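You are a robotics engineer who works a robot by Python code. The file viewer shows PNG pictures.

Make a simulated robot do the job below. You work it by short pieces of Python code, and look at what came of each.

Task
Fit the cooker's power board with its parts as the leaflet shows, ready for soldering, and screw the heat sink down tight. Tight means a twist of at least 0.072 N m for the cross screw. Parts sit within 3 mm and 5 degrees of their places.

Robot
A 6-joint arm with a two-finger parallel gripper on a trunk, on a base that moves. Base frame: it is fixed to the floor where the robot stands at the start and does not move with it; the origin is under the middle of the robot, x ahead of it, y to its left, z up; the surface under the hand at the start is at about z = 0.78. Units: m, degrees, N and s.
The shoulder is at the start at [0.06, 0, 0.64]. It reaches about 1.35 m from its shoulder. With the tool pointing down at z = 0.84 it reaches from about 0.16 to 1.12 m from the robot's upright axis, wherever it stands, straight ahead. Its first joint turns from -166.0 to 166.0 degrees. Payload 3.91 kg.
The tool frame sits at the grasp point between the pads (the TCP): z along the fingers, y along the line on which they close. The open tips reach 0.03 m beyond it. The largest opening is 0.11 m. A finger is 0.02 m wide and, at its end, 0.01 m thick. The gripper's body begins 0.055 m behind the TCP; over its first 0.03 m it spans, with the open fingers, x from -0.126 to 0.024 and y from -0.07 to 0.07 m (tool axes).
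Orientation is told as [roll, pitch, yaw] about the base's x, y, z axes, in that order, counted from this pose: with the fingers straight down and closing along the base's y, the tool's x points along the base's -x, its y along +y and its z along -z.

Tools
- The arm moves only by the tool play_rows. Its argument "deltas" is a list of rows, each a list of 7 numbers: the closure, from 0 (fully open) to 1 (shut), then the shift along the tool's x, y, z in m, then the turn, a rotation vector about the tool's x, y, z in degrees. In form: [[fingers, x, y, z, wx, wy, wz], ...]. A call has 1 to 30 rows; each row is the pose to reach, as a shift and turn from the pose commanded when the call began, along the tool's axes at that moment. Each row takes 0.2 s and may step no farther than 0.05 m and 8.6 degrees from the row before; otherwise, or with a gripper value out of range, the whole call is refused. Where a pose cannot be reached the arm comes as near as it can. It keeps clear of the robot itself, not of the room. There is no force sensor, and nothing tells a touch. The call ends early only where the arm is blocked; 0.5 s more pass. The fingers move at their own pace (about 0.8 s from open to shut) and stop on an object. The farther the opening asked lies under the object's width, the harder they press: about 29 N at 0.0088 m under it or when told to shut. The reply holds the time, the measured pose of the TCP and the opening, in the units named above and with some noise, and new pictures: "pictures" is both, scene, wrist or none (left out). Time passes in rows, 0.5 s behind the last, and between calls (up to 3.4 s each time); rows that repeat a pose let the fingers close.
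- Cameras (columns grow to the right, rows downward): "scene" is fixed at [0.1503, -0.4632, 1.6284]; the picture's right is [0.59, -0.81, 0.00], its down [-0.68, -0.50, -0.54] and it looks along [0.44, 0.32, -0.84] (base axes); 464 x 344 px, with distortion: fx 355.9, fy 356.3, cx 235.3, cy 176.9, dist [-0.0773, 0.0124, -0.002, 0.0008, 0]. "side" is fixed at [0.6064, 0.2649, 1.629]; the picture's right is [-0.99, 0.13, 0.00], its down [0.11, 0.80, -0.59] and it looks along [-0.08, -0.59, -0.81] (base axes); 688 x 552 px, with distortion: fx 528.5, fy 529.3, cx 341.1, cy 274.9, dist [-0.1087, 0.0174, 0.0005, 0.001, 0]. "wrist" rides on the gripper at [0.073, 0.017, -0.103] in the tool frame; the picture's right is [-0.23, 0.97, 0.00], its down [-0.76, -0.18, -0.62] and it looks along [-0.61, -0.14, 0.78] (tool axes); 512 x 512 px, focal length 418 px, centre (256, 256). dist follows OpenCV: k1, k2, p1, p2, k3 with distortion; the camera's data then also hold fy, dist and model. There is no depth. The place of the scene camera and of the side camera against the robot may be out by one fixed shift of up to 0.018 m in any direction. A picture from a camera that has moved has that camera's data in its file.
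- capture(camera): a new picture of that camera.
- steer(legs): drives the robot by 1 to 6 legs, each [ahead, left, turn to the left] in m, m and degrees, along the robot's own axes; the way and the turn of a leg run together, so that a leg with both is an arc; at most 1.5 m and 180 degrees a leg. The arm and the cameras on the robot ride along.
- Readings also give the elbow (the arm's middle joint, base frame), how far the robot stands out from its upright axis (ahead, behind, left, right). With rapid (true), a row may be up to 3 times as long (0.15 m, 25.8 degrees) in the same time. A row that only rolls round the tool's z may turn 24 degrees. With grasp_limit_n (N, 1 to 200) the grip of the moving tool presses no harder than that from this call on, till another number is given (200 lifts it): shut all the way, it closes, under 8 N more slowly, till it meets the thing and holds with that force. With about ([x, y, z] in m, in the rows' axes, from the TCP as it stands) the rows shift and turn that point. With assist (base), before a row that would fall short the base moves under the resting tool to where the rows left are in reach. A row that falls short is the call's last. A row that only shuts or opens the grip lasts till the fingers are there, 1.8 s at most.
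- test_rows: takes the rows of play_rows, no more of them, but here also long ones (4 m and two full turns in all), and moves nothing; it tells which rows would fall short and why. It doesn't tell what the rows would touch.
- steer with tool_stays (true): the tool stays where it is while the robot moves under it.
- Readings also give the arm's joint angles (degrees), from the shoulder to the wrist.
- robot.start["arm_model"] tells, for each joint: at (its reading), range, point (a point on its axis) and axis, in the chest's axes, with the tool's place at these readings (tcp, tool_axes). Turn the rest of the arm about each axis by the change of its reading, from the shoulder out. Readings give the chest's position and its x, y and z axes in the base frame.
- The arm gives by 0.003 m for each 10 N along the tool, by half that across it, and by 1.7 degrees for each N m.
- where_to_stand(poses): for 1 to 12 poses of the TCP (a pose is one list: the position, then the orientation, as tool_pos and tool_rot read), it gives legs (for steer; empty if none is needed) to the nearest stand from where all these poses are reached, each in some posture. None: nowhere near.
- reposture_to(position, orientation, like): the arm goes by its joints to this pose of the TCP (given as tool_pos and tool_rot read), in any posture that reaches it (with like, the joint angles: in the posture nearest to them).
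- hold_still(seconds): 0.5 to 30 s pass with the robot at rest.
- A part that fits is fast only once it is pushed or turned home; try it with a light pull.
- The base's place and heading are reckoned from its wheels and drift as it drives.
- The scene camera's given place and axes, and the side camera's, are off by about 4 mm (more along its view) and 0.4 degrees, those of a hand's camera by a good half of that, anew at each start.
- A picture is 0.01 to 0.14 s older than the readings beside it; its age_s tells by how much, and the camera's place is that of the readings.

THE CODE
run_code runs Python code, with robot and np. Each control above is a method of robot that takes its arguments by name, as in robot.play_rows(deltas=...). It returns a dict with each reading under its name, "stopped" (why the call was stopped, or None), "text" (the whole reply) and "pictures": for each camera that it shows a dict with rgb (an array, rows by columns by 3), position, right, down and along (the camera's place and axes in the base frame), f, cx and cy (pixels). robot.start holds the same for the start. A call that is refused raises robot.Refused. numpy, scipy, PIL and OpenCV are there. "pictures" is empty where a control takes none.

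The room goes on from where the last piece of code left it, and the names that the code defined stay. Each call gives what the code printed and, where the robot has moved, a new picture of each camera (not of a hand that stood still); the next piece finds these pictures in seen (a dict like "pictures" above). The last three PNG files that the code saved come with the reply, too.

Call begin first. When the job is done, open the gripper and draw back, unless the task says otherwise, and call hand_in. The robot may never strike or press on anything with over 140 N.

Request:
begin()

```text
The code runs in /workdir/runs/start0.
t: 0.0
tool_pos: [0.5919, 0.03, 1.1167]
tool_rot: [0.1, 0.1, -0.1]
width: 0.1098
joint angles: [-3.3, -5.5, 0.0, 91.1, 0.0, 94.4, 3.3]
elbow: [0.0514, -0.0005, 1.2343]
robot x, y, heading: [0.003, 0.001, -0.2]
stands out: [0.721, 0.305, 0.305, 0.305]
chest position: [0.0614, -0.0003, 0.6395]
chest axes: [[1.0, 0.0, -0.0025], [0.0, 1.0, -0.0001], [0.0025, 0.0001, 1.0]]
at 0 s; pictures: scene, wrist, side
```

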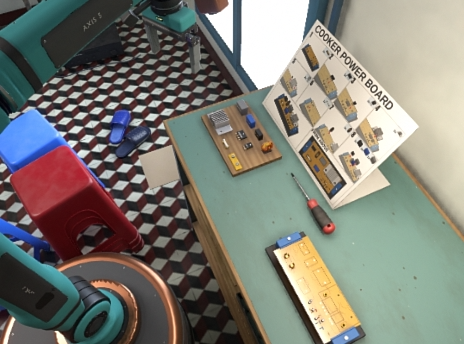

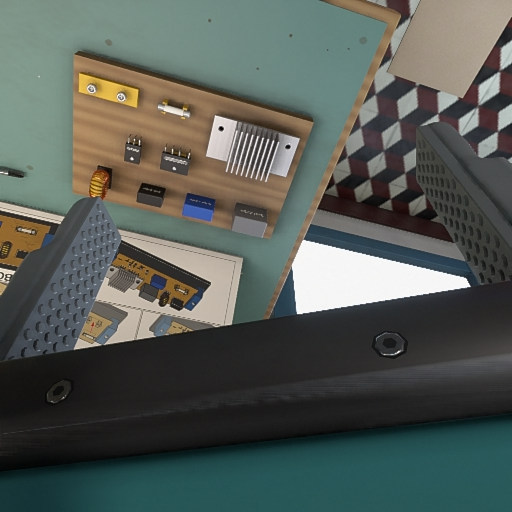

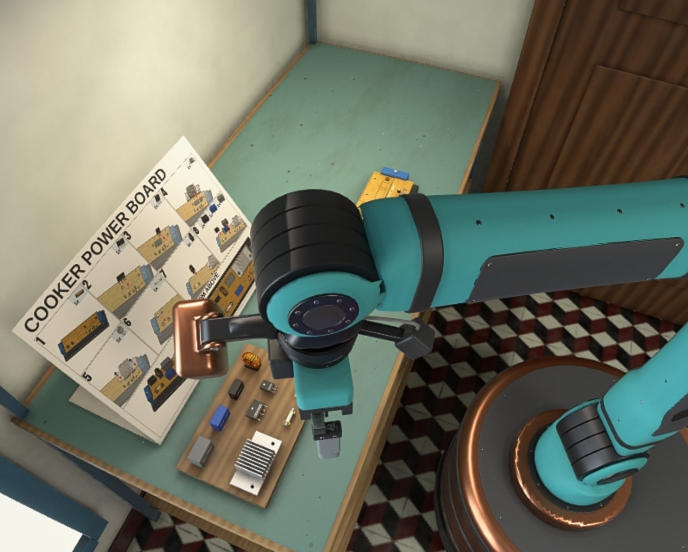

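```python
import numpy as np, cv2, json
from PIL import Image
s=robot.start
print(s.keys())
for k,v in s.items():
    if k!='pictures': print(k, v)
for c,p in s['pictures'].items():
    print(c,{k:(v if k!='rgb' else v.shape) for k,v in p.items()})
def save(img,name,scale=1,box=None):
    if box: img=img[box[1]:box[3],box[0]:box[2]]
    if scale!=1: img=cv2.resize(img,None,fx=scale,fy=scale,interpolation=cv2.INTER_CUBIC)
    Image.fromarray(img).save(name)
save(s['pictures']['scene']['rgb'],'a.png',3)
save(s['pictures']['side']['rgb'],'b.png',4,(0,120,300,460))
save(s['pictures']['wrist']['rgb'],'c.png',3,(0,0,350,350))
```

```text
dict_keys(['stopped', 'text', 't', 'tool_pos', 'tool_rot', 'width', 'joint angles', 'elbow', 'robot x, y, heading', 'stands out', 'chest position', 'chest axes', 'pictures', 'arm_model'])
stopped None
text t: 0.0
tool_pos: [0.5919, 0.03, 1.1167]
tool_rot: [0.1, 0.1, -0.1]
width: 0.1098
joint angles: [-3.3, -5.5, 0.0, 91.1, 0.0, 94.4, 3.3]
elbow: [0.0514, -0.0005, 1.2343]
robot x, y, heading: [0.003, 0.001, -0.2]
stands out: [0.721, 0.305, 0.305, 0.305]
chest position: [0.0614, -0.0003, 0.6395]
chest axes: [[1.0, 0.0, -0.0025], [0.0, 1.0, -0.0001], [0.0025, 0.0001, 1.0]]
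t 0.0
tool_pos [0.5919, 0.03, 1.1167]
tool_rot [0.1, 0.1, -0.1]
width 0.1098
joint angles [-3.3, -5.5, 0.0, 91.1, 0.0, 94.4, 3.3]
elbow [0.0514, -0.0005, 1.2343]
robot x, y, heading [0.003, 0.001, -0.2]
stands out [0.721, 0.305, 0.305, 0.305]
chest position [0.0614, -0.0003, 0.6395]
chest axes [[1.0, 0.0, -0.0025], [0.0, 1.0, -0.0001], [0.0025, 0.0001, 1.0]]
arm_model {'at': [-3.31, -5.53, 0.0, 91.06, -0.01, 94.39, 3.31], 'range': [[-164.0, 164.0], [-84.0, 118.0], [0.0, 0.0], [2.0, 147.0], [-164.0, 164.0], [-115.0, 115.0], [-172.0, 172.0]], 'point': [[-0.0012, 0.0, -0.1493], [-0.0016, -0.0001, 0.0007], [-0.0192, -0.0011, 0.1776], [-0.0143, -0.0008, 0.5951], [0.1563, 0.0091, 0.6553], [0.5265, 0.0305, 0.6853], [0.5268, 0.0305, 0.6153]], 'axis': [[0.0025, 0.0001, -1.0], [-0.0577, 0.9983, -0.0001], [0.0, 0.0, 0.0], [-0.0577, 0.9983, -0.0001], [0.9951, 0.0575, 0.0806], [-0.0577, 0.9983, -0.0002], [0.004, 0.0, -1.0]], 'slides': [False, False, False, False, False, False, False], 'tcp': [0.5274, 0.0305, 0.4803], 'tool_axes': [[-1.0, 0.0, -0.004], [0.0, 1.0, 0.0], [0.004, 0.0, -1.0]]}
scene {'position': array([ 0.1503, -0.4632,  1.6284]), 'right': array([ 0.591 , -0.8067,  0.    ]), 'down': array([-0.6775, -0.4963, -0.5429]), 'along': array([ 0.4379,  0.3208, -0.8398]), 'f': 355.9, 'cx': 235.3, 'cy': 176.9, 'fy': 356.3, 'dist': array([-0.0773,  0.0124, -0.002 ,  0.0008,  0.    ]), 'model': 'radial', 'age_s': 0.069, 'rgb': (344, 464, 3)}
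wrist {'position': array([0.5211, 0.0481, 1.2199]), 'right': array([2.276e-01, 9.737e-01, 2.000e-04]), 'down': array([ 0.7617, -0.1782,  0.623 ]), 'along': array([ 0.6067, -0.1416, -0.7822]), 'f': 417.8, 'cx': 256.0, 'cy': 256.0, 'age_s': 0.018, 'rgb': (512, 512, 3)}
side {'position': array([0.6064, 0.2649, 1.629 ]), 'right': array([-0.9912,  0.1321,  0.    ]), 'down': array([ 0.1065,  0.7993, -0.5914]), 'along': array([-0.0781, -0.5862, -0.8064]), 'f': 528.5, 'cx': 341.1, 'cy': 274.9, 'fy': 529.3, 'dist': array([-0.1087,  0.0174,  0.0005,  0.001 ,  0.    ]), 'model': 'radial', 'age_s': 0.118, 'rgb': (552, 688, 3)}
at 0 s; pictures: a.png, b.png, c.png
```

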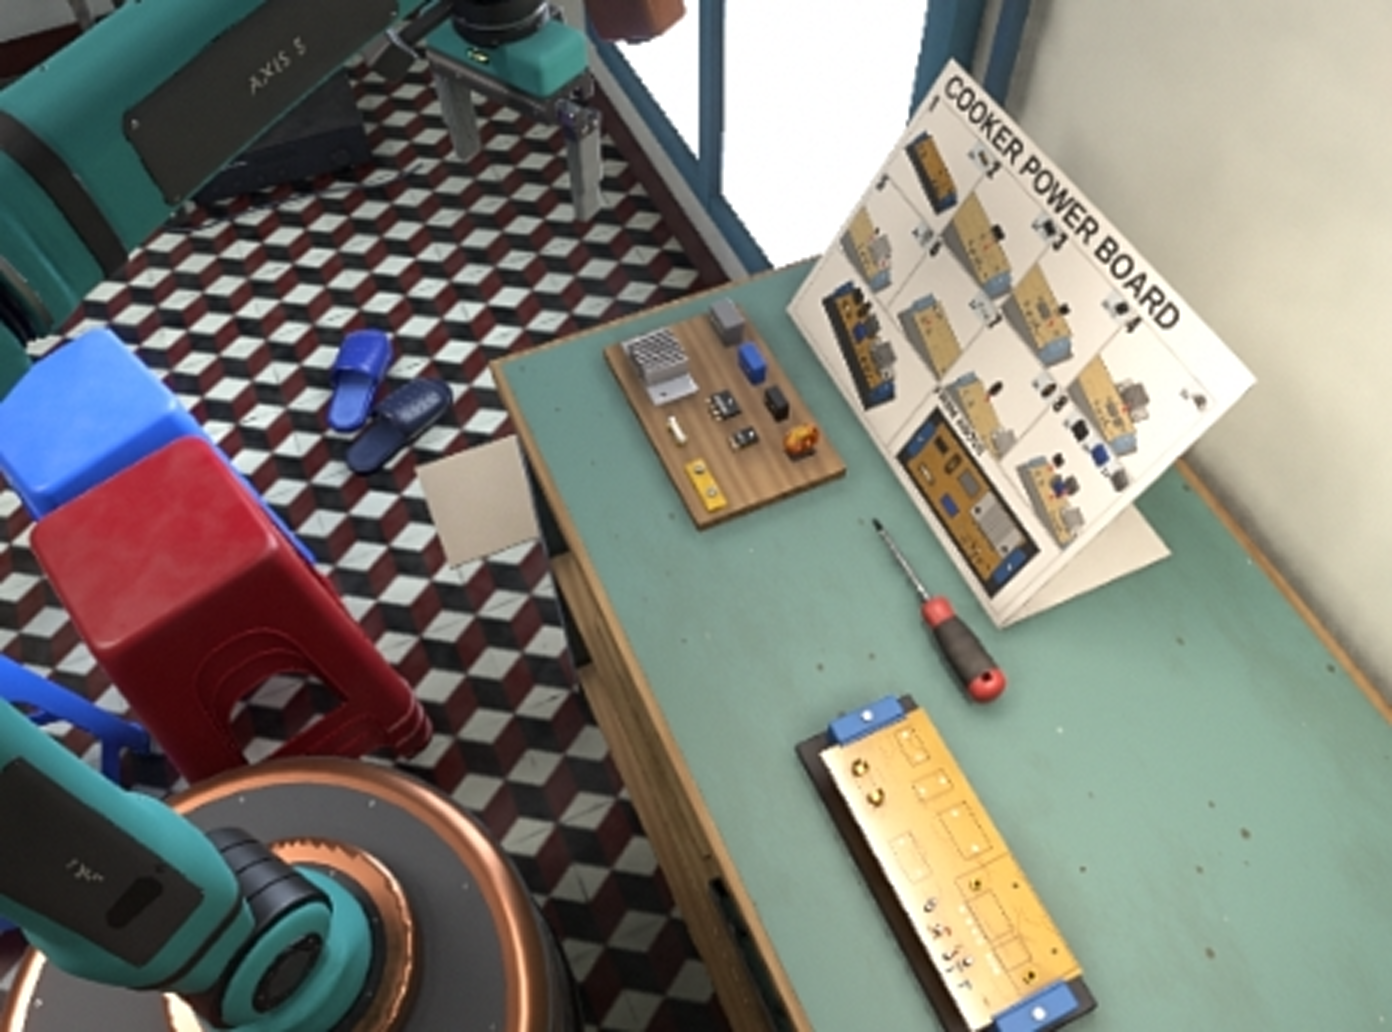

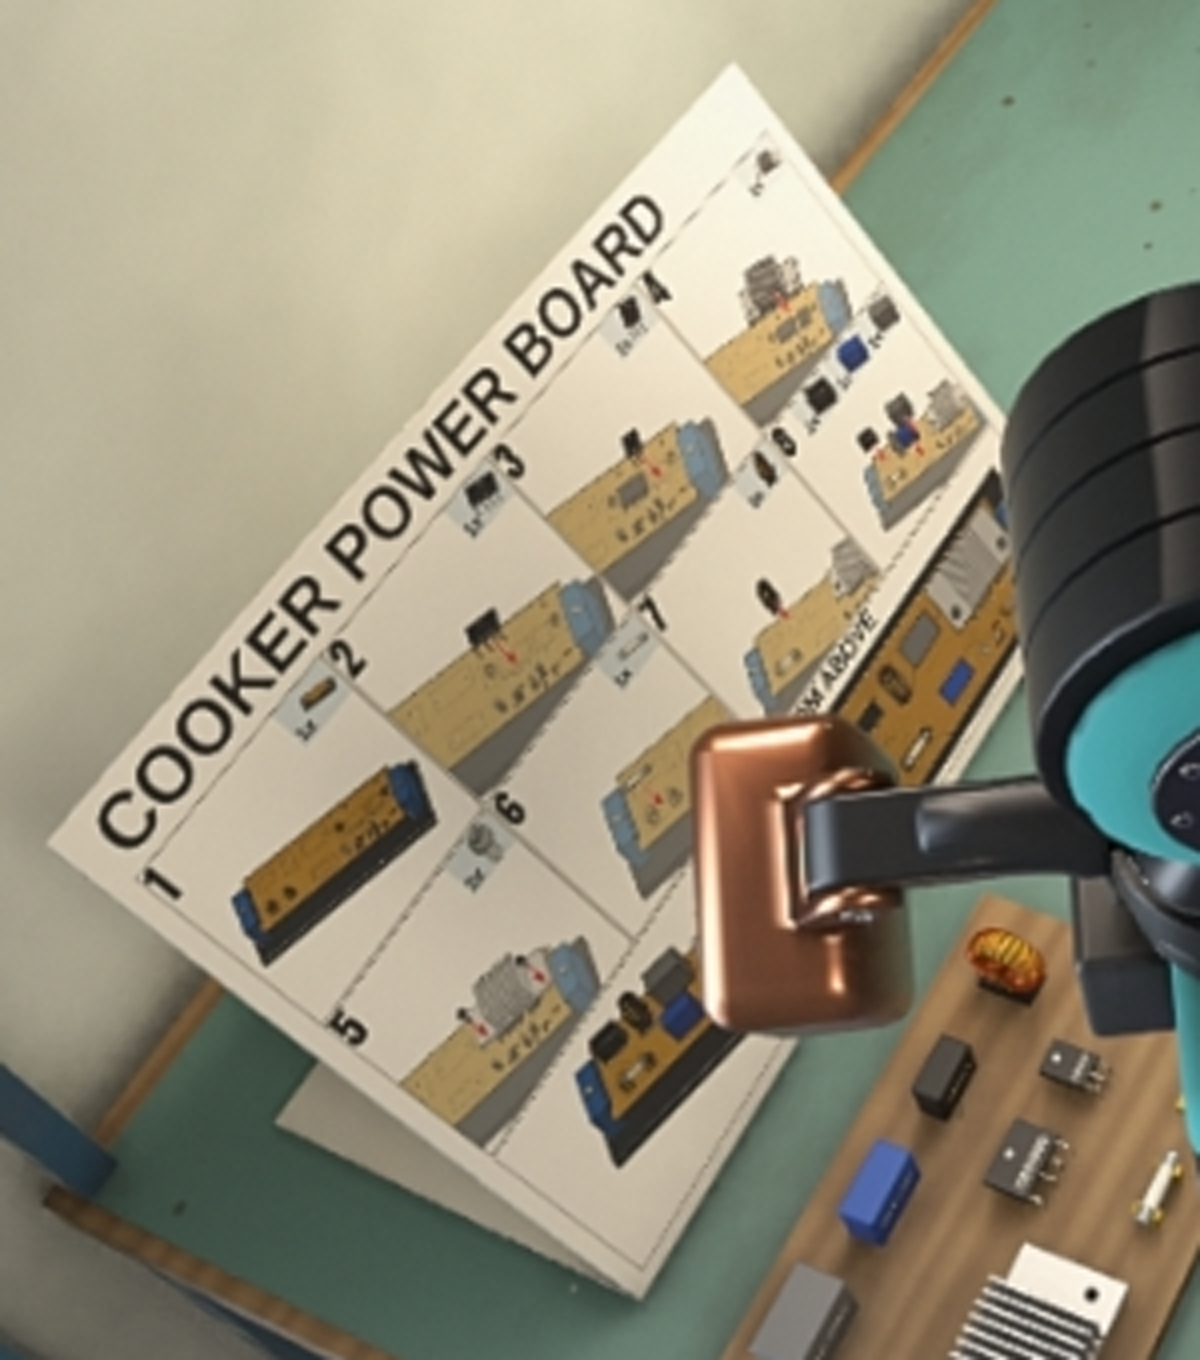

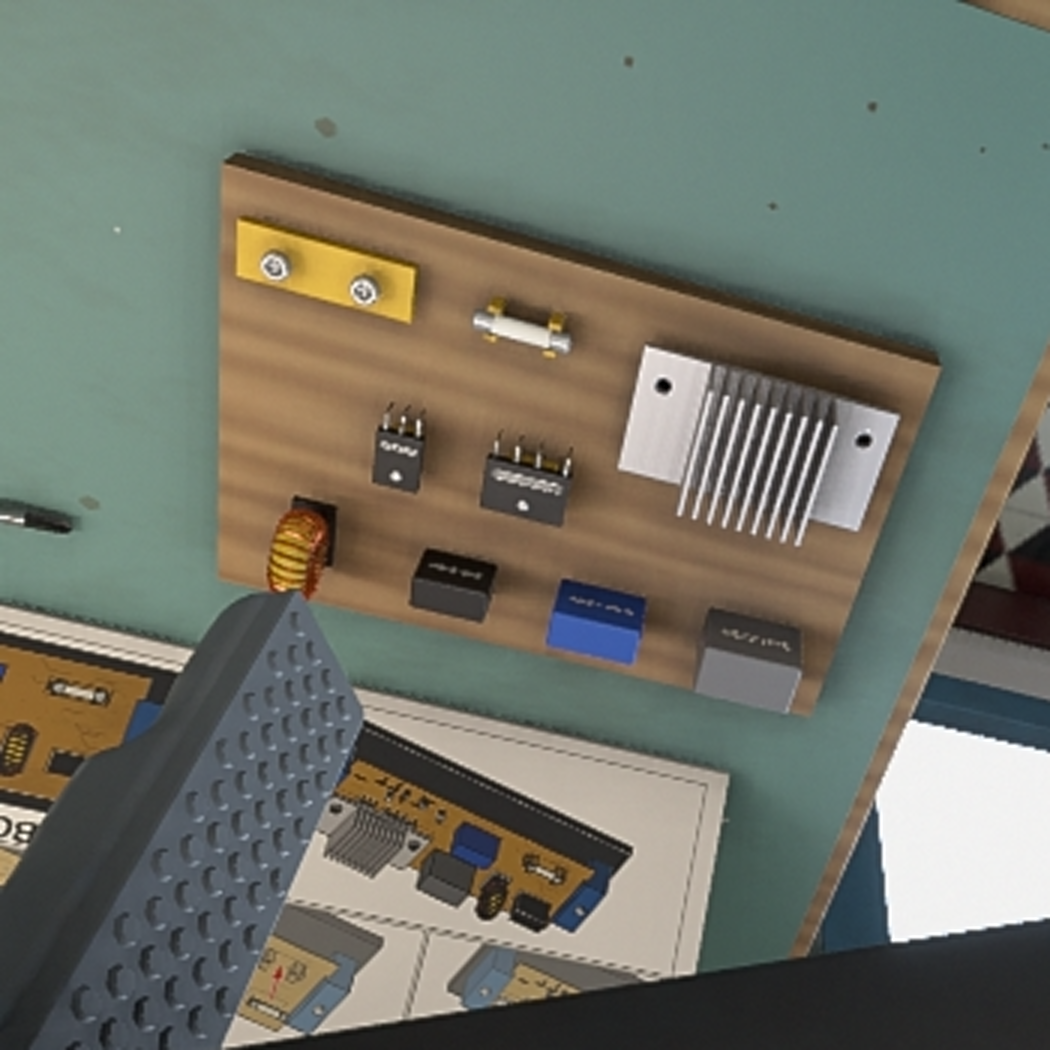

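```python
from scipy.spatial.transform import Rotation as Rot, Slerp
from scipy.optimize import least_squares
np.set_printoptions(precision=4,suppress=True,linewidth=150)
R0=np.diag([-1.,1,-1])
def rpy2R(r): return Rot.from_euler('xyz',r,degrees=True).as_matrix()@R0
def R2rpy(R): return Rot.from_matrix(R@R0).as_euler('xyz',degrees=True)
def Kd(c):
    K=np.array([[c['f'],0,c['cx']],[0,c.get('fy',c['f']),c['cy']],[0,0,1.]])
    return K,np.array(c.get('dist',np.zeros(5)),float)
def camR(c):
    M=np.array([c['right'],c['down'],c['along']],float)
    U,_,Vt=np.linalg.svd(M); return U@Vt
def ray(c,uv):
    K,d=Kd(c)
    p=cv2.undistortPoints(np.array([[uv]],float),K,d)[0,0]
    v=camR(c).T@np.array([p[0],p[1],1]); return np.array(c['position'],float),v/np.linalg.norm(v)
def proj(c,P):
    K,d=Kd(c); P=np.atleast_2d(np.array(P,float))
    Q=(P-c['position'])@camR(c).T
    uv=cv2.projectPoints(Q,np.zeros(3),np.zeros(3),K,d)[0][:,0]
    return uv if len(uv)>1 else uv[0]
def onz(c,uv,z):
    o,v=ray(c,uv); return o+v*(z-o[2])/v[2]
def tri(obs):
    A=np.zeros((3,3));b=np.zeros(3)
    for c,uv in obs:
        o,v=ray(c,uv);M=np.eye(3)-np.outer(v,v);A+=M;b+=M@o
    P=np.linalg.solve(A,b)
    return P,[float(np.round(np.linalg.norm(proj(c,P)-uv),1)) for c,uv in obs]
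P0=s['pictures'];sc,sd,w0=P0['scene'],P0['side'],P0['wrist']
f3=lambda x,y:(x/3-1/3,y/3-1/3)
f4=lambda x,y:(x/4-.375,y/4+120-.375)
print('TL',tri([(sc,f3(950,60)),(sd,f4(50,843))]))
print('TR',tri([(sc,f3(1255,378)),(sd,f4(733,63))]))
print('BL',tri([(sc,f3(787,310)),(sd,f4(642,1298)),(w0,f3(728,773))]))
print('BR',onz(sc,f3(1000,625),.78))
print('tray',tri([(sc,f3(845,468)),(sd,f4(990,897)),(w0,f3(219,578))]))
print('tray',tri([(sc,f3(700,525)),(w0,f3(224,160))]))
print('tray',tri([(sc,f3(604,348)),(w0,f3(940,366))]))
for n,p in dict(b1=(820,752),b2=(915,708),b3=(1082,975),tip=(876,520),hand=(986,685),t1=(492,362),t2=(800,1030),t3=(1392,710)).items(): print(n,onz(sc,f3(*p),.8 if n[0]=='b' else .78))
```

```text
TL (array([ 0.9899, -0.1211,  1.0563]), [0.7, 1.4])
TR (array([ 0.7824, -0.4837,  1.0562]), [1.7, 2.1])
BL (array([ 0.8608, -0.047 ,  0.7906]), [1.9, 1.1, 5.3])
BR [ 0.6679 -0.4113  0.78  ]
tray (array([ 0.7126, -0.2107,  0.8012]), [1.8, 1.3, 4.2])
tray (array([ 0.5778, -0.1376,  0.8042]), [1.6, 5.2])
tray (array([0.6884, 0.0664, 0.8134]), [1.6, 5.1])
b1 [ 0.4638 -0.3482  0.8   ]
b2 [ 0.5434 -0.3916  0.8   ]
b3 [ 0.4305 -0.6028  0.8   ]
tip [ 0.6987 -0.2615  0.78  ]
hand [ 0.6081 -0.4293  0.78  ]
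t1 [0.6305 0.171  0.78  ]
t2 [ 0.2801 -0.4531  0.78  ]
t3 [ 0.7974 -0.7361  0.78  ]
at 0 s; pictures: none, as the robot has not moved
```

```python
import time,datetime
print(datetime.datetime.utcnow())
class S: pass
st=S(); st.p=np.array(s['tool_pos']); st.R=rpy2R([0,0,0]); st.g=0.0; st.last=s
def meas(r=None):
    r=r or st.last
    return np.array(r['tool_pos']),rpy2R(r['tool_rot'])
def rep(r=None):
    r=r or st.last
    p,R=meas(r)
    print('t',r['t'],'pos',p,'rot',r['tool_rot'],'w',r['width'],'err_mm',np.round((p-st.p)*1000,1),'err_deg',np.round(Rot.from_matrix(R@st.R.T).as_rotvec(degrees=True),1),'stop',r['stopped'])
def mkrows(poses):
    return [[float(g)]+list(map(float,st.R.T@(p-st.p)))+list(map(float,Rot.from_matrix(st.R.T@R).as_rotvec(degrees=True))) for g,p,R in poses]
def play(poses,pictures='none',**kw):
    for i in range(0,len(poses),30):
        ch=poses[i:i+30]
        r=robot.play_rows(deltas=mkrows(ch),pictures=pictures if i+30>=len(poses) else 'none',**kw)
        st.last=r
        st.g=ch[-1][0]
        if r['stopped']:
            print('STOPPED',r['text']); st.p,st.R=meas(r); raise RuntimeError('stopped')
        st.p,st.R=np.array(ch[-1][1],float),ch[-1][2]
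    return r
def path(p=None,R=None,g=None,v=0.03,w=7,frm=None):
    p0,Ra=frm if frm else (st.p,st.R)
    p=p0 if p is None else np.array(p,float); R=Ra if R is None else R; g=st.g if g is None else g
    rv=Rot.from_matrix(R@Ra.T).as_rotvec()
    n=max(1,int(np.ceil(max(np.linalg.norm(p-p0)/v,np.degrees(np.linalg.norm(rv))/w)-1e-9)))
    return [(g,p0+(p-p0)*k/n,Rot.from_rotvec(rv*k/n).as_matrix()@Ra) for k in range(1,n+1)]
def go(p=None,R=None,g=None,v=0.03,w=7,hold=1,quiet=False,**kw):
    ps=path(p,R,g,v,w); ps+= [ps[-1]]*hold
    r=play(ps,**kw)
    if not quiet: rep(r)
    return r
def cap(c='wrist'):
    r=robot.capture(camera=c); st.last=r
    p=r['pictures'][c]; p['tp'],p['tR']=meas(r); p['cp'],p['cR']=st.p.copy(),st.R.copy(); p['w']=r['width']
    return p
def Rz(a): return Rot.from_euler('z',a,degrees=True).as_matrix()
CAMP=np.array([0.073,0.017,-0.103])
p_,R_=meas(s); print(R_.T@(w0['position']-p_), camR(w0)@R_)
CAMR=camR(w0)@R_
def lookpose(T,R,dist,uv=(256,160)):
    v=R@CAMR.T@np.array([(uv[0]-256)/418,(uv[1]-256)/418,1]); v/=np.linalg.norm(v)
    return np.array(T)-v*dist-R@CAMP
Lc=np.array([0.8215,-0.265,0.923])
R=rpy2R([0,-34,-17])
p=lookpose(Lc,R,0.40); print(p)
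print(robot.test_rows(deltas=mkrows(path(p,R)))['text'])
go(p,R)
L1=cap(); save(np.rot90(L1['rgb'],2).copy(),'a.png',2)
print(st.last['text'])
```

```text
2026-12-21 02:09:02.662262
[ 0.071   0.0182 -0.103 ] [[-0.2259  0.9741  0.0011]
 [-0.7609 -0.1758 -0.6246]
 [-0.6083 -0.1419  0.7809]]
[ 0.6144 -0.178   1.0827]
every row is in reach
t 3.1 pos [ 0.613  -0.1774  1.0829] rot [0.1, -34.1, -16.9] w 0.1098 err_mm [-1.4  0.6  0.2] err_deg [ 0.1 -0.1  0.2] stop None
Traceback (most recent call last):
  File "code3", line 52, in <module>
    L1=cap(); save(np.rot90(L1['rgb'],2).copy(),'a.png',2)
  File "code3", line 38, in cap
    p=r['pictures'][c]; p['tp'],p['tR']=meas(r); p['cp'],p['cR']=st.p.copy(),st.R.copy(); p['w']=r['width']
                                        ~~~~^^^
  File "code3", line 8, in meas
    return np.array(r['tool_pos']),rpy2R(r['tool_rot'])
                    ~^^^^^^^^^^^^
KeyError: 'tool_pos'
at 3 s; pictures: scene, wrist, side
```

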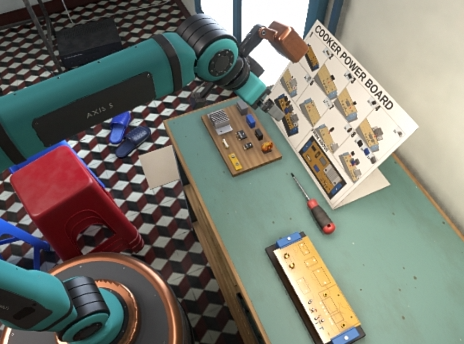

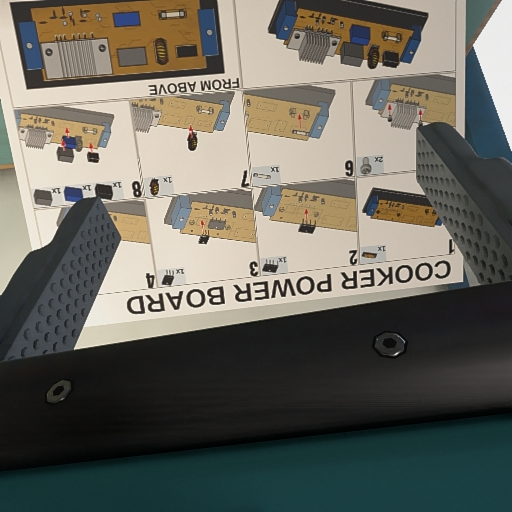

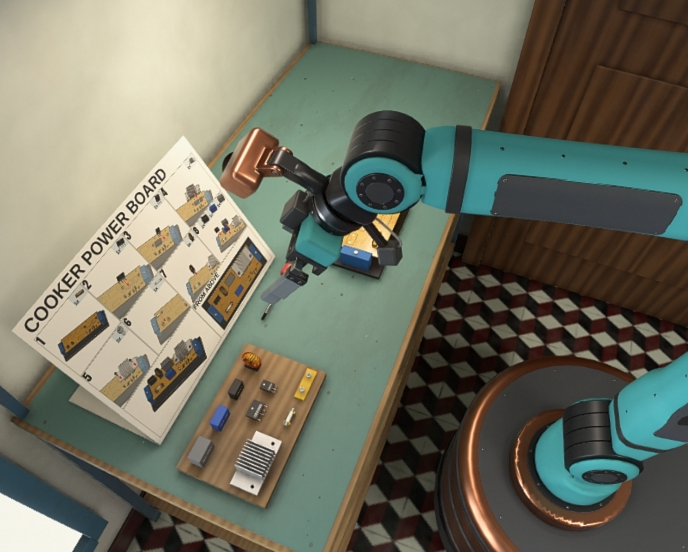

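```python
r=robot.capture(camera='wrist'); print(r.keys(), r['text'])
def cap(c='wrist'):
    r=robot.capture(camera=c)
    p=r['pictures'][c]; p['cp'],p['cR']=st.p.copy(),st.R.copy()
    return p
st.last=robot.hold_still(seconds=0.5); rep()
A=[];B=[];C=[]
for i in range(8):
    c=cap(); A.append(st.R.T@(c['position']-st.p)); B.append(Rot.from_matrix(camR(c)@st.R@CAMR.T).as_rotvec(degrees=True))
print(np.array(A),np.array(B))
M=[]
for i in range(6):
    st.last=robot.hold_still(seconds=0.5); rep()
def up(c): return np.ascontiguousarray(np.rot90(c['rgb'],2))
L1=cap(); save(up(L1),'a.png',3,(0,160,512,512))
```

```text
dict_keys(['stopped', 'text', 'taken', 'pictures']) taken
t 3.6 pos [ 0.6131 -0.1774  1.0828] rot [0.1, -34.1, -16.9] w 0.1098 err_mm [-1.3  0.6  0.1] err_deg [ 0.1 -0.1  0.2] stop None
[[ 0.0743  0.0179 -0.1025]
 [ 0.0743  0.0179 -0.1025]
 [ 0.0743  0.0179 -0.1025]
 [ 0.0743  0.0179 -0.1025]
 [ 0.0743  0.0179 -0.1025]
 [ 0.0743  0.0179 -0.1025]
 [ 0.0743  0.0179 -0.1025]
 [ 0.0743  0.0179 -0.1025]] [[ 0.0464 -0.1693 -0.0468]
 [ 0.0464 -0.1693 -0.0468]
 [ 0.0464 -0.1693 -0.0468]
 [ 0.0464 -0.1693 -0.0468]
 [ 0.0464 -0.1693 -0.0468]
 [ 0.0464 -0.1693 -0.0468]
 [ 0.0464 -0.1693 -0.0468]
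 [ 0.0464 -0.1693 -0.0468]]
t 4.1 pos [ 0.6131 -0.1774  1.0828] rot [0.1, -34.1, -16.9] w 0.1098 err_mm [-1.3  0.6  0.1] err_deg [ 0.1 -0.1  0.2] stop None
t 4.6 pos [ 0.6131 -0.1774  1.0828] rot [0.1, -34.1, -16.9] w 0.1098 err_mm [-1.3  0.6  0.1] err_deg [ 0.1 -0.1  0.2] stop None
t 5.1 pos [ 0.6131 -0.1774  1.0828] rot [0.1, -34.1, -16.9] w 0.1098 err_mm [-1.3  0.6  0.1] err_deg [ 0.1 -0.1  0.2] stop None
t 5.7 pos [ 0.6131 -0.1774  1.0828] rot [0.1, -34.1, -16.9] w 0.1098 err_mm [-1.3  0.6  0.1] err_deg [ 0.1 -0.1  0.2] stop None
t 6.2 pos [ 0.6131 -0.1774  1.0828] rot [0.1, -34.1, -16.9] w 0.1098 err_mm [-1.3  0.6  0.1] err_deg [ 0.1 -0.1  0.2] stop None
t 6.7 pos [ 0.6131 -0.1774  1.0828] rot [0.1, -34.1, -16.9] w 0.1098 err_mm [-1.3  0.6  0.1] err_deg [ 0.1 -0.1  0.2] stop None
at 7 s; pictures: scene, wrist, side, a.png
```

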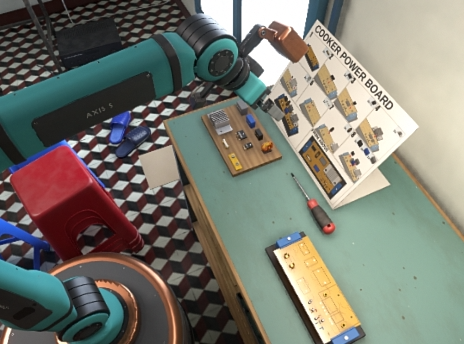

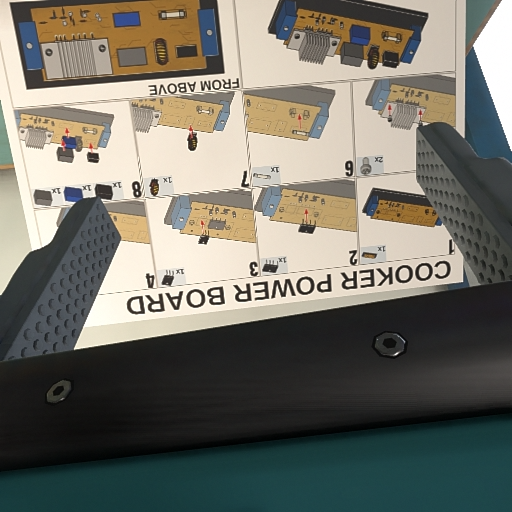

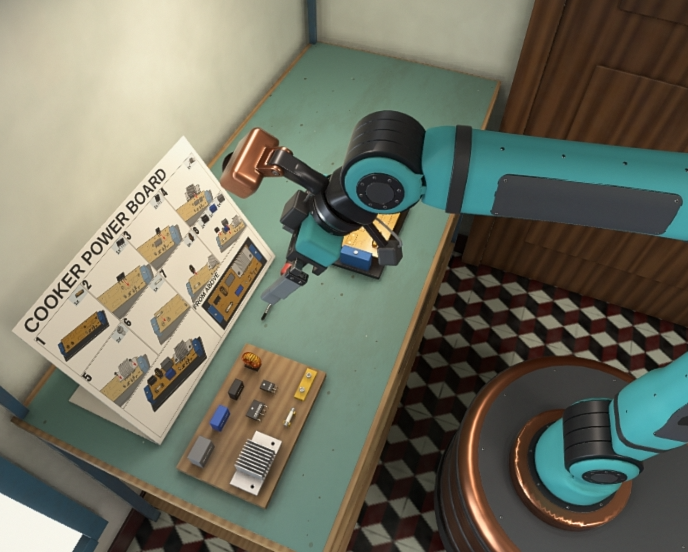

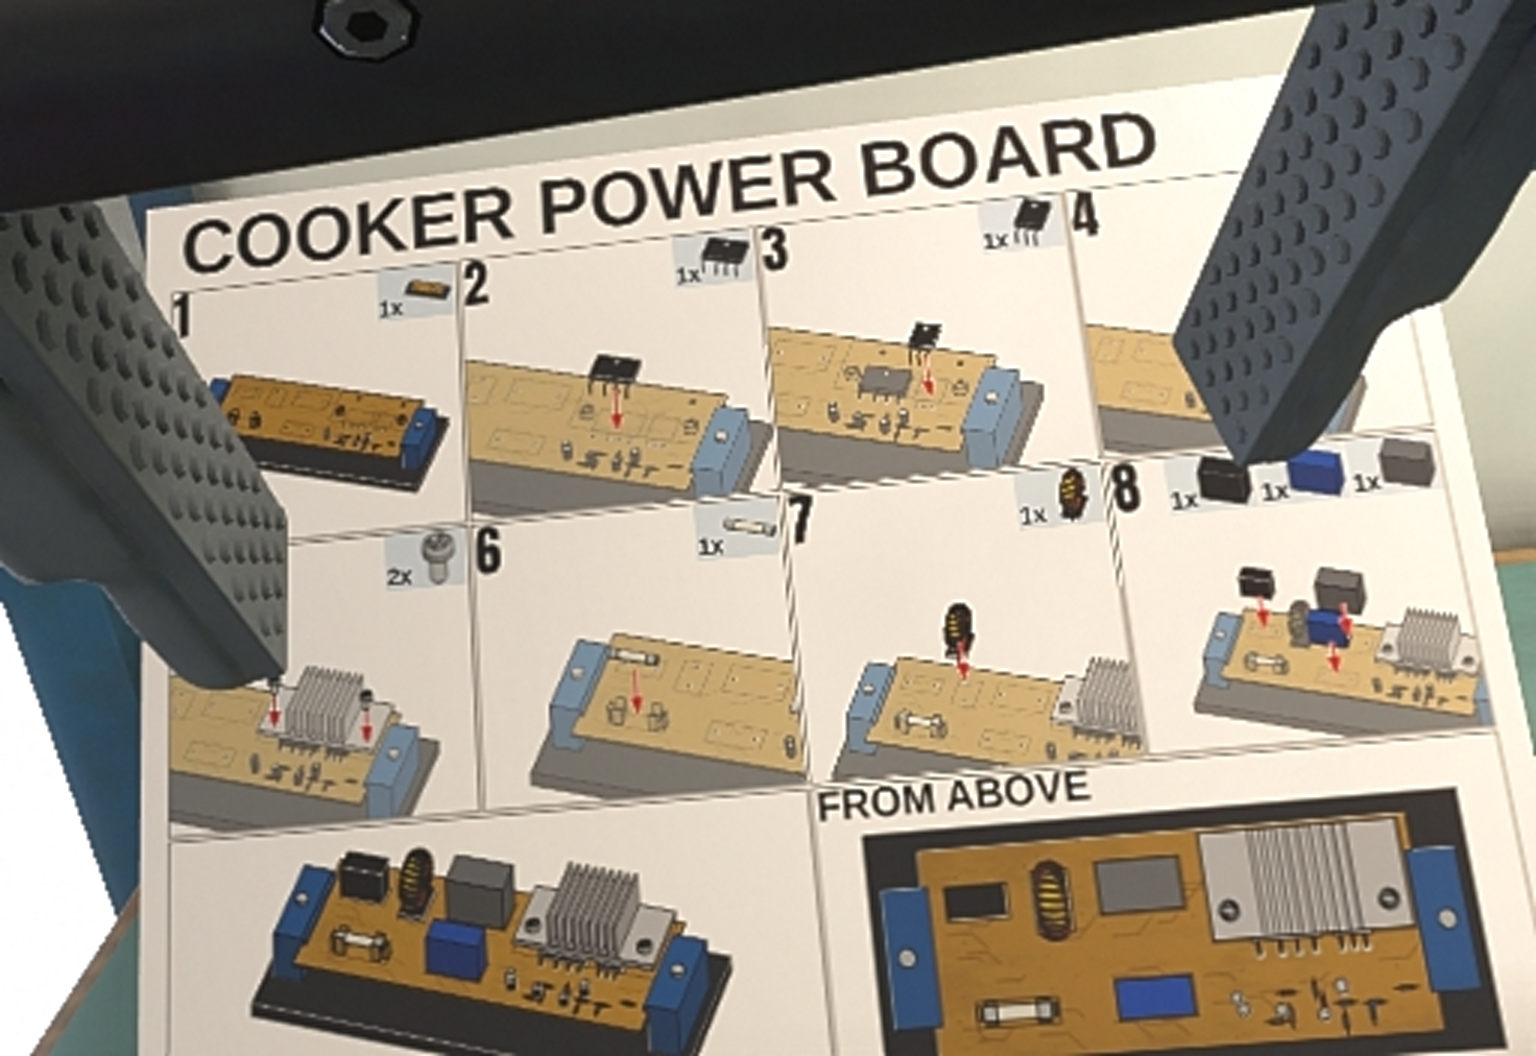

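```python
TL=np.array([0.9899,-0.1211,1.0563]);TR=np.array([0.7824,-0.4837,1.0562]);BL=np.array([0.8608,-0.047,0.7906])
Lp=lambda a,b: TL+(TR-TL)*a+(BL-TL)*b
R=rpy2R([0,-34,-22])
LV=[]
for i,(a,b) in enumerate([(.4,.3),(.78,.36),(.72,.78)]):
    p=lookpose(Lp(a,b),R,0.235,uv=(256,140)); print(p)
    go(p,R); c=cap(); LV.append(c); save(up(c),'abc'[i]+'.png',3,(0,160,512,512))
```

```text
[ 0.7981 -0.2112  1.0608]
t 8.6 pos [ 0.7985 -0.2112  1.0622] rot [0.3, -33.9, -22.2] w 0.1098 err_mm [ 0.4 -0.   1.4] err_deg [ 0.3 -0.  -0. ] stop None
[ 0.7115 -0.3445  1.0449]
t 10.4 pos [ 0.7133 -0.3427  1.045 ] rot [0.4, -33.9, -22.2] w 0.1098 err_mm [1.8 1.8 0.1] err_deg [ 0.3 -0.   0. ] stop None
[ 0.6697 -0.2916  0.9333]
t 12.1 pos [ 0.6702 -0.2895  0.9317] rot [0.3, -33.9, -22.2] w 0.1098 err_mm [ 0.5  2.1 -1.6] err_deg [ 0.3 -0.  -0. ] stop None
at 12 s; pictures: scene, wrist, side, a.png, b.png, c.png
```

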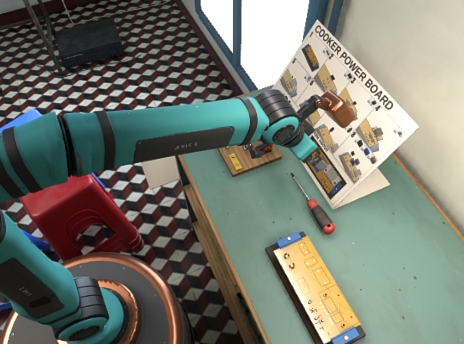

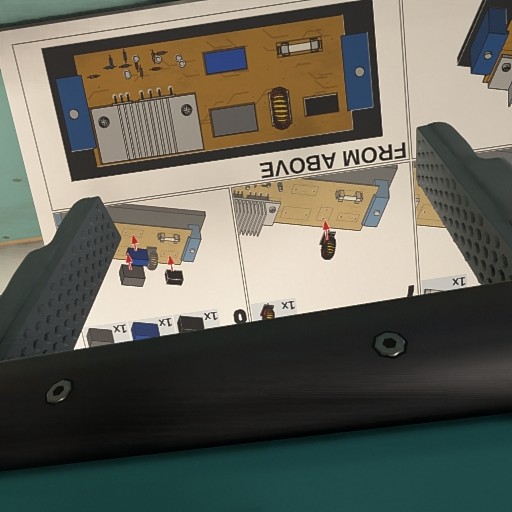

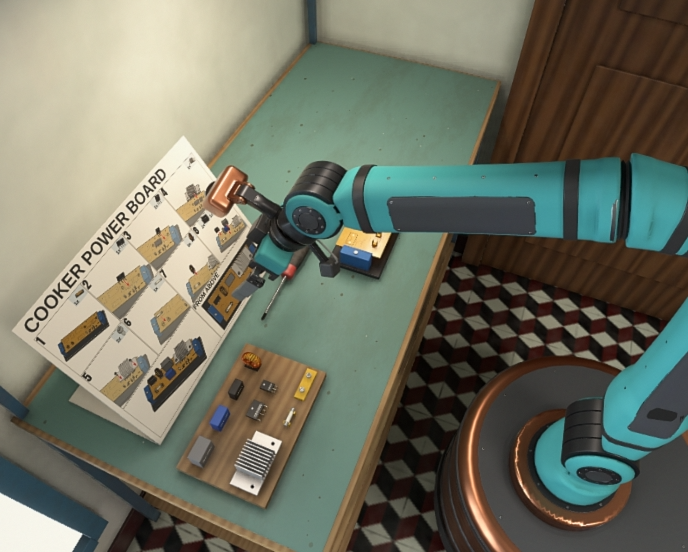

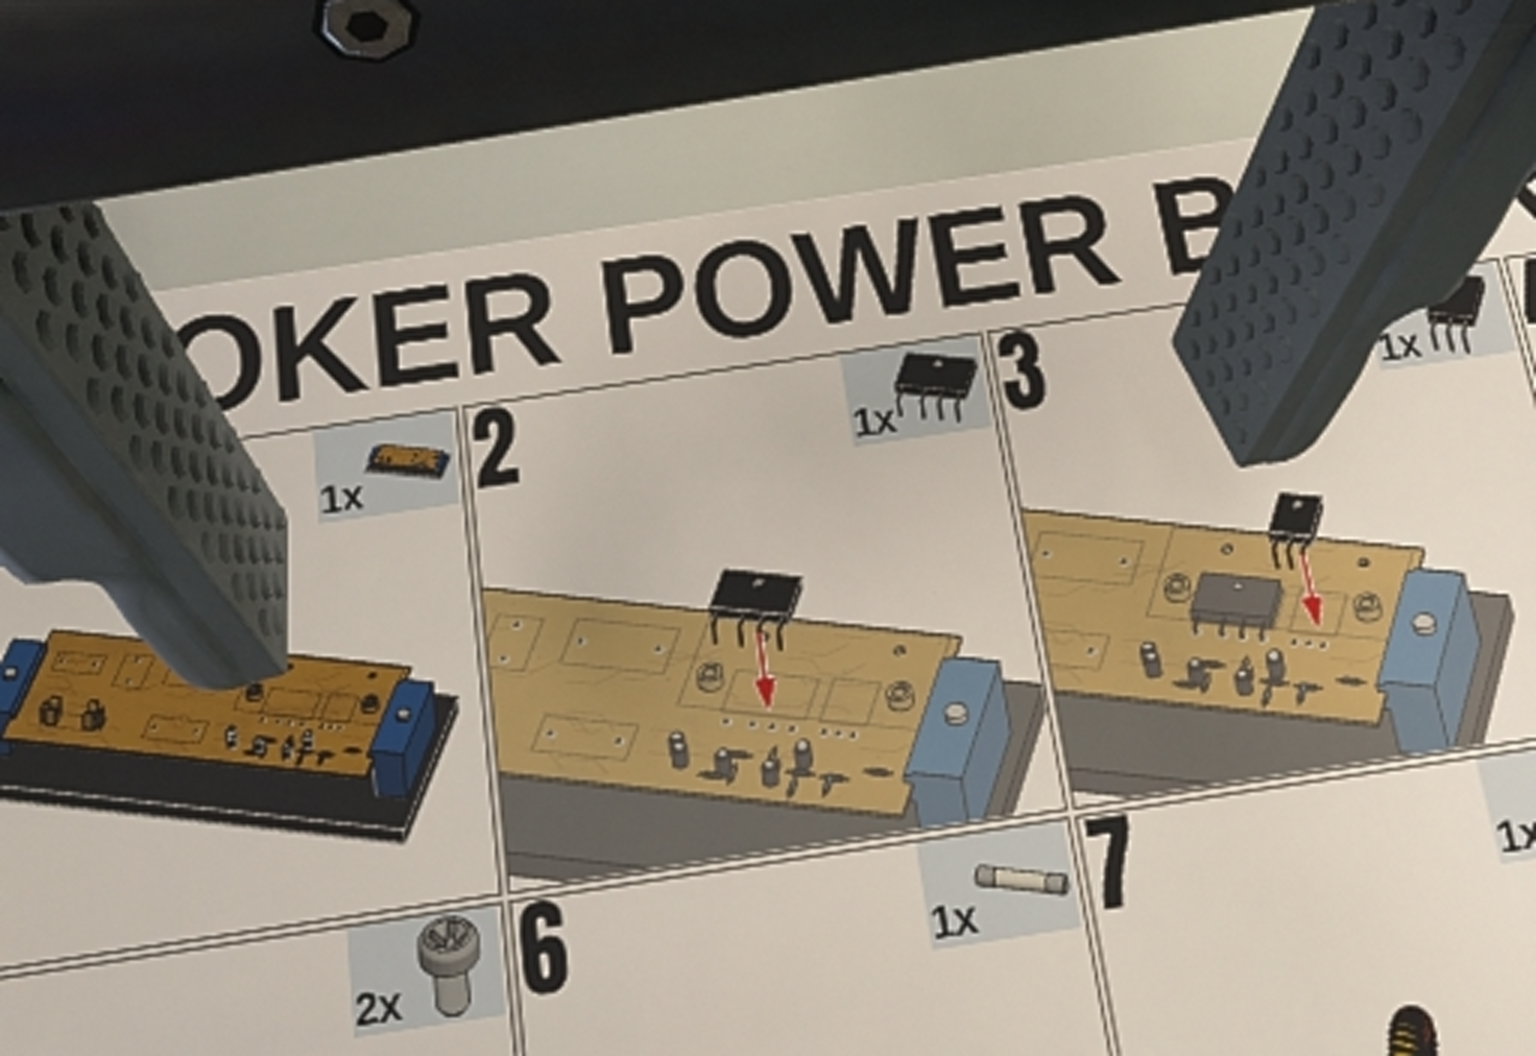

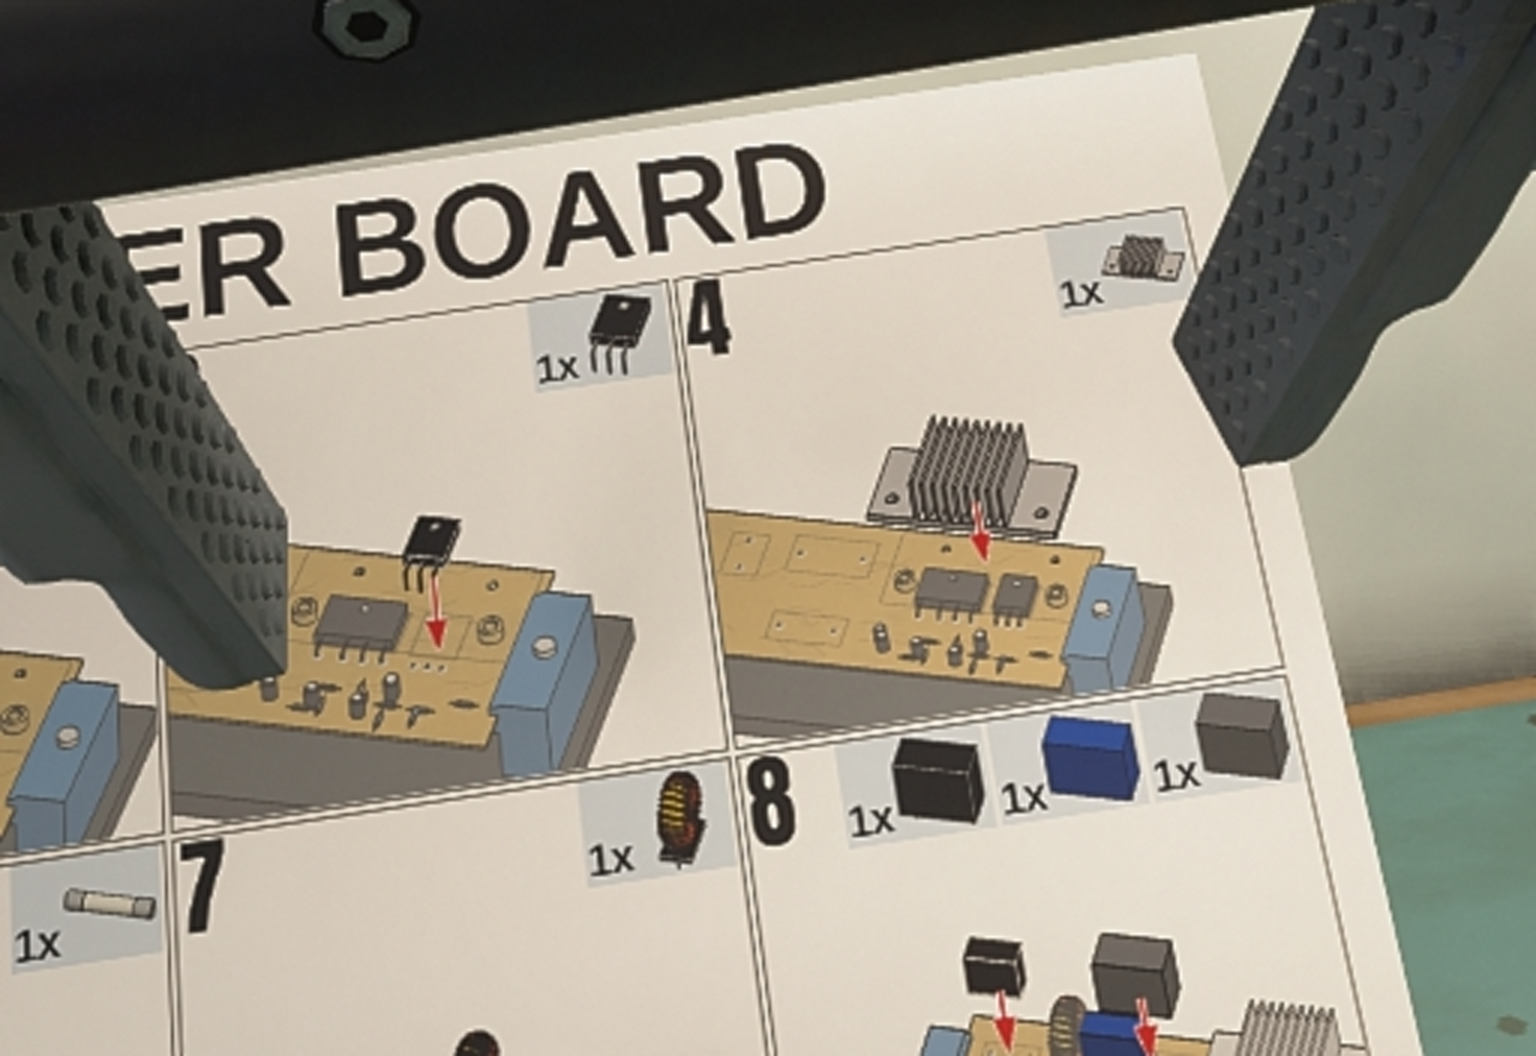

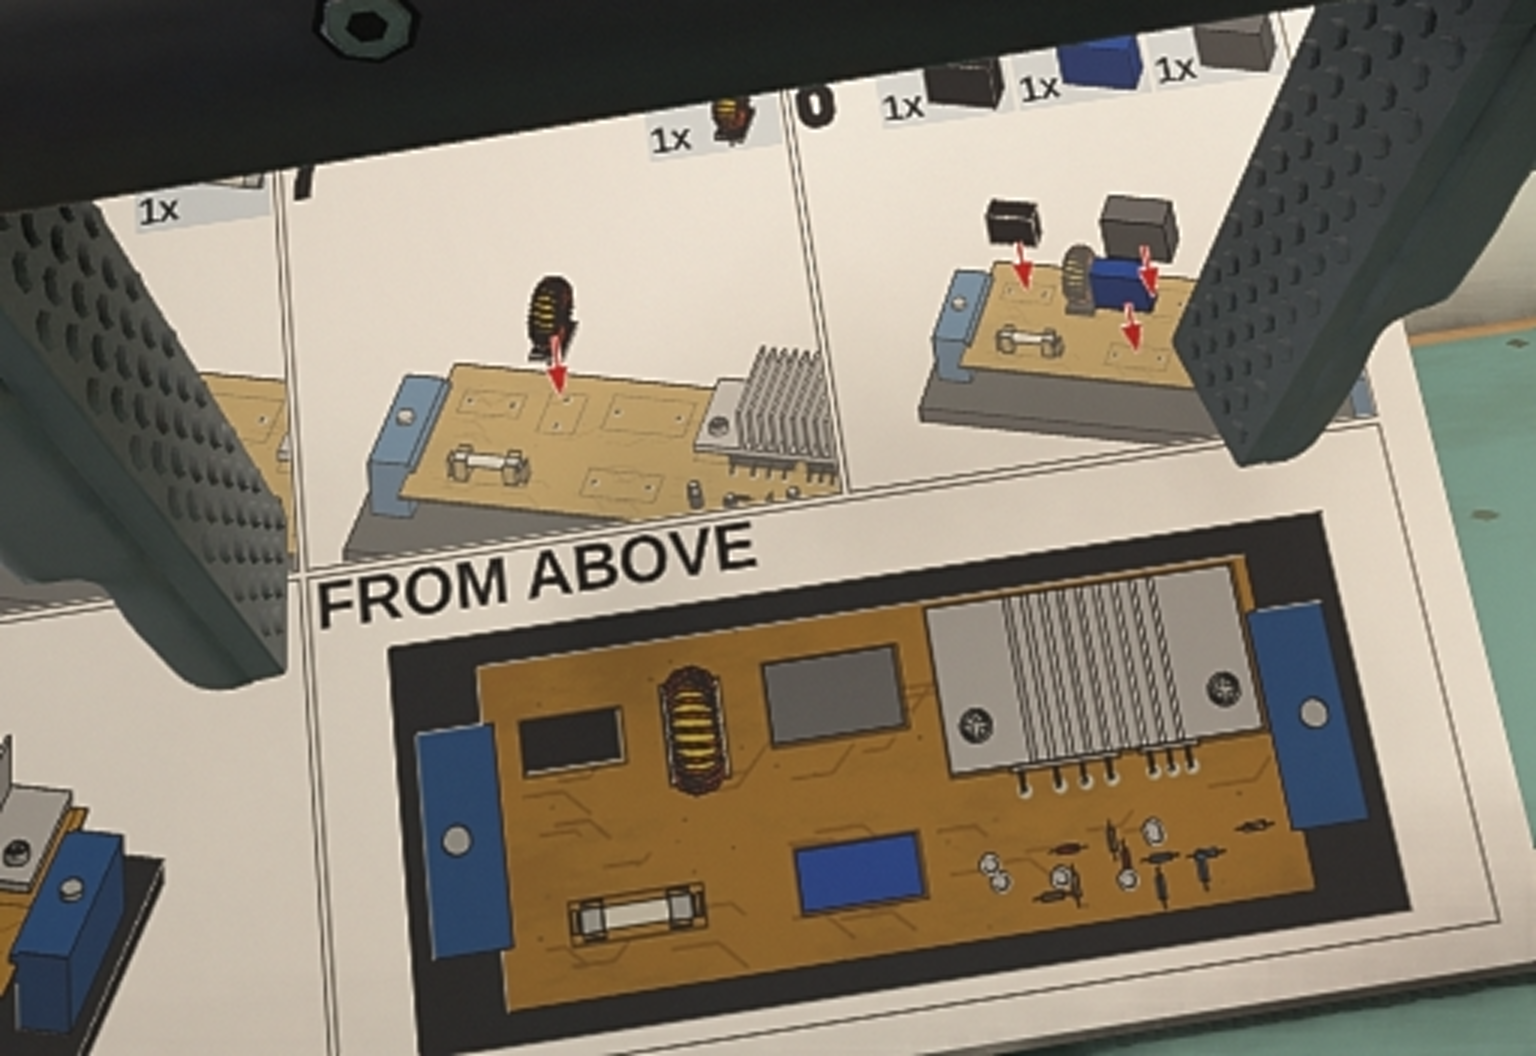

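```python
go([0.58,-0.28,1.03],rpy2R([0,-10,-25]))
Bc=np.array([0.447,-0.475,0.82])
R=rpy2R([0,0,-17])
p=lookpose(Bc,R,0.30,uv=(256,120)); print(p)
go(p,R); b0=cap(); save(up(b0),'a.png',3,(0,160,512,512)); print(st.last['text'])
```

```text
t 13.7 pos [ 0.5808 -0.2798  1.0296] rot [0.1, -9.9, -24.8] w 0.1098 err_mm [ 0.8  0.2 -0.4] err_deg [0.1 0.  0.2] stop None
[ 0.4205 -0.4594  0.9978]
t 16.0 pos [ 0.4211 -0.4581  0.9982] rot [0.2, 0.0, -16.8] w 0.1098 err_mm [0.6 1.3 0.4] err_deg [ 0.2 -0.1  0.2] stop None
t: 16.0
tool_pos: [0.4211, -0.4581, 0.9982]
tool_rot: [0.2, 0.0, -16.8]
width: 0.1098
joint angles: [52.0, -1.3, 0.0, 99.2, 0.2, 82.1, -35.1]
elbow: [0.083, -0.0271, 1.2342]
joints allow a turn about the tool's z of: [200.0, -130.0]
robot x, y, heading: [0.003, 0.001, -0.2]
stands out: [0.547, 0.305, 0.305, 0.56]
chest position: [0.0607, -0.0004, 0.6398]
chest axes: [[1.0, 0.0001, -0.0021], [-0.0001, 1.0, 0.0015], [0.0021, -0.0015, 1.0]]
at 16 s; pictures: scene, wrist, side, a.png
```

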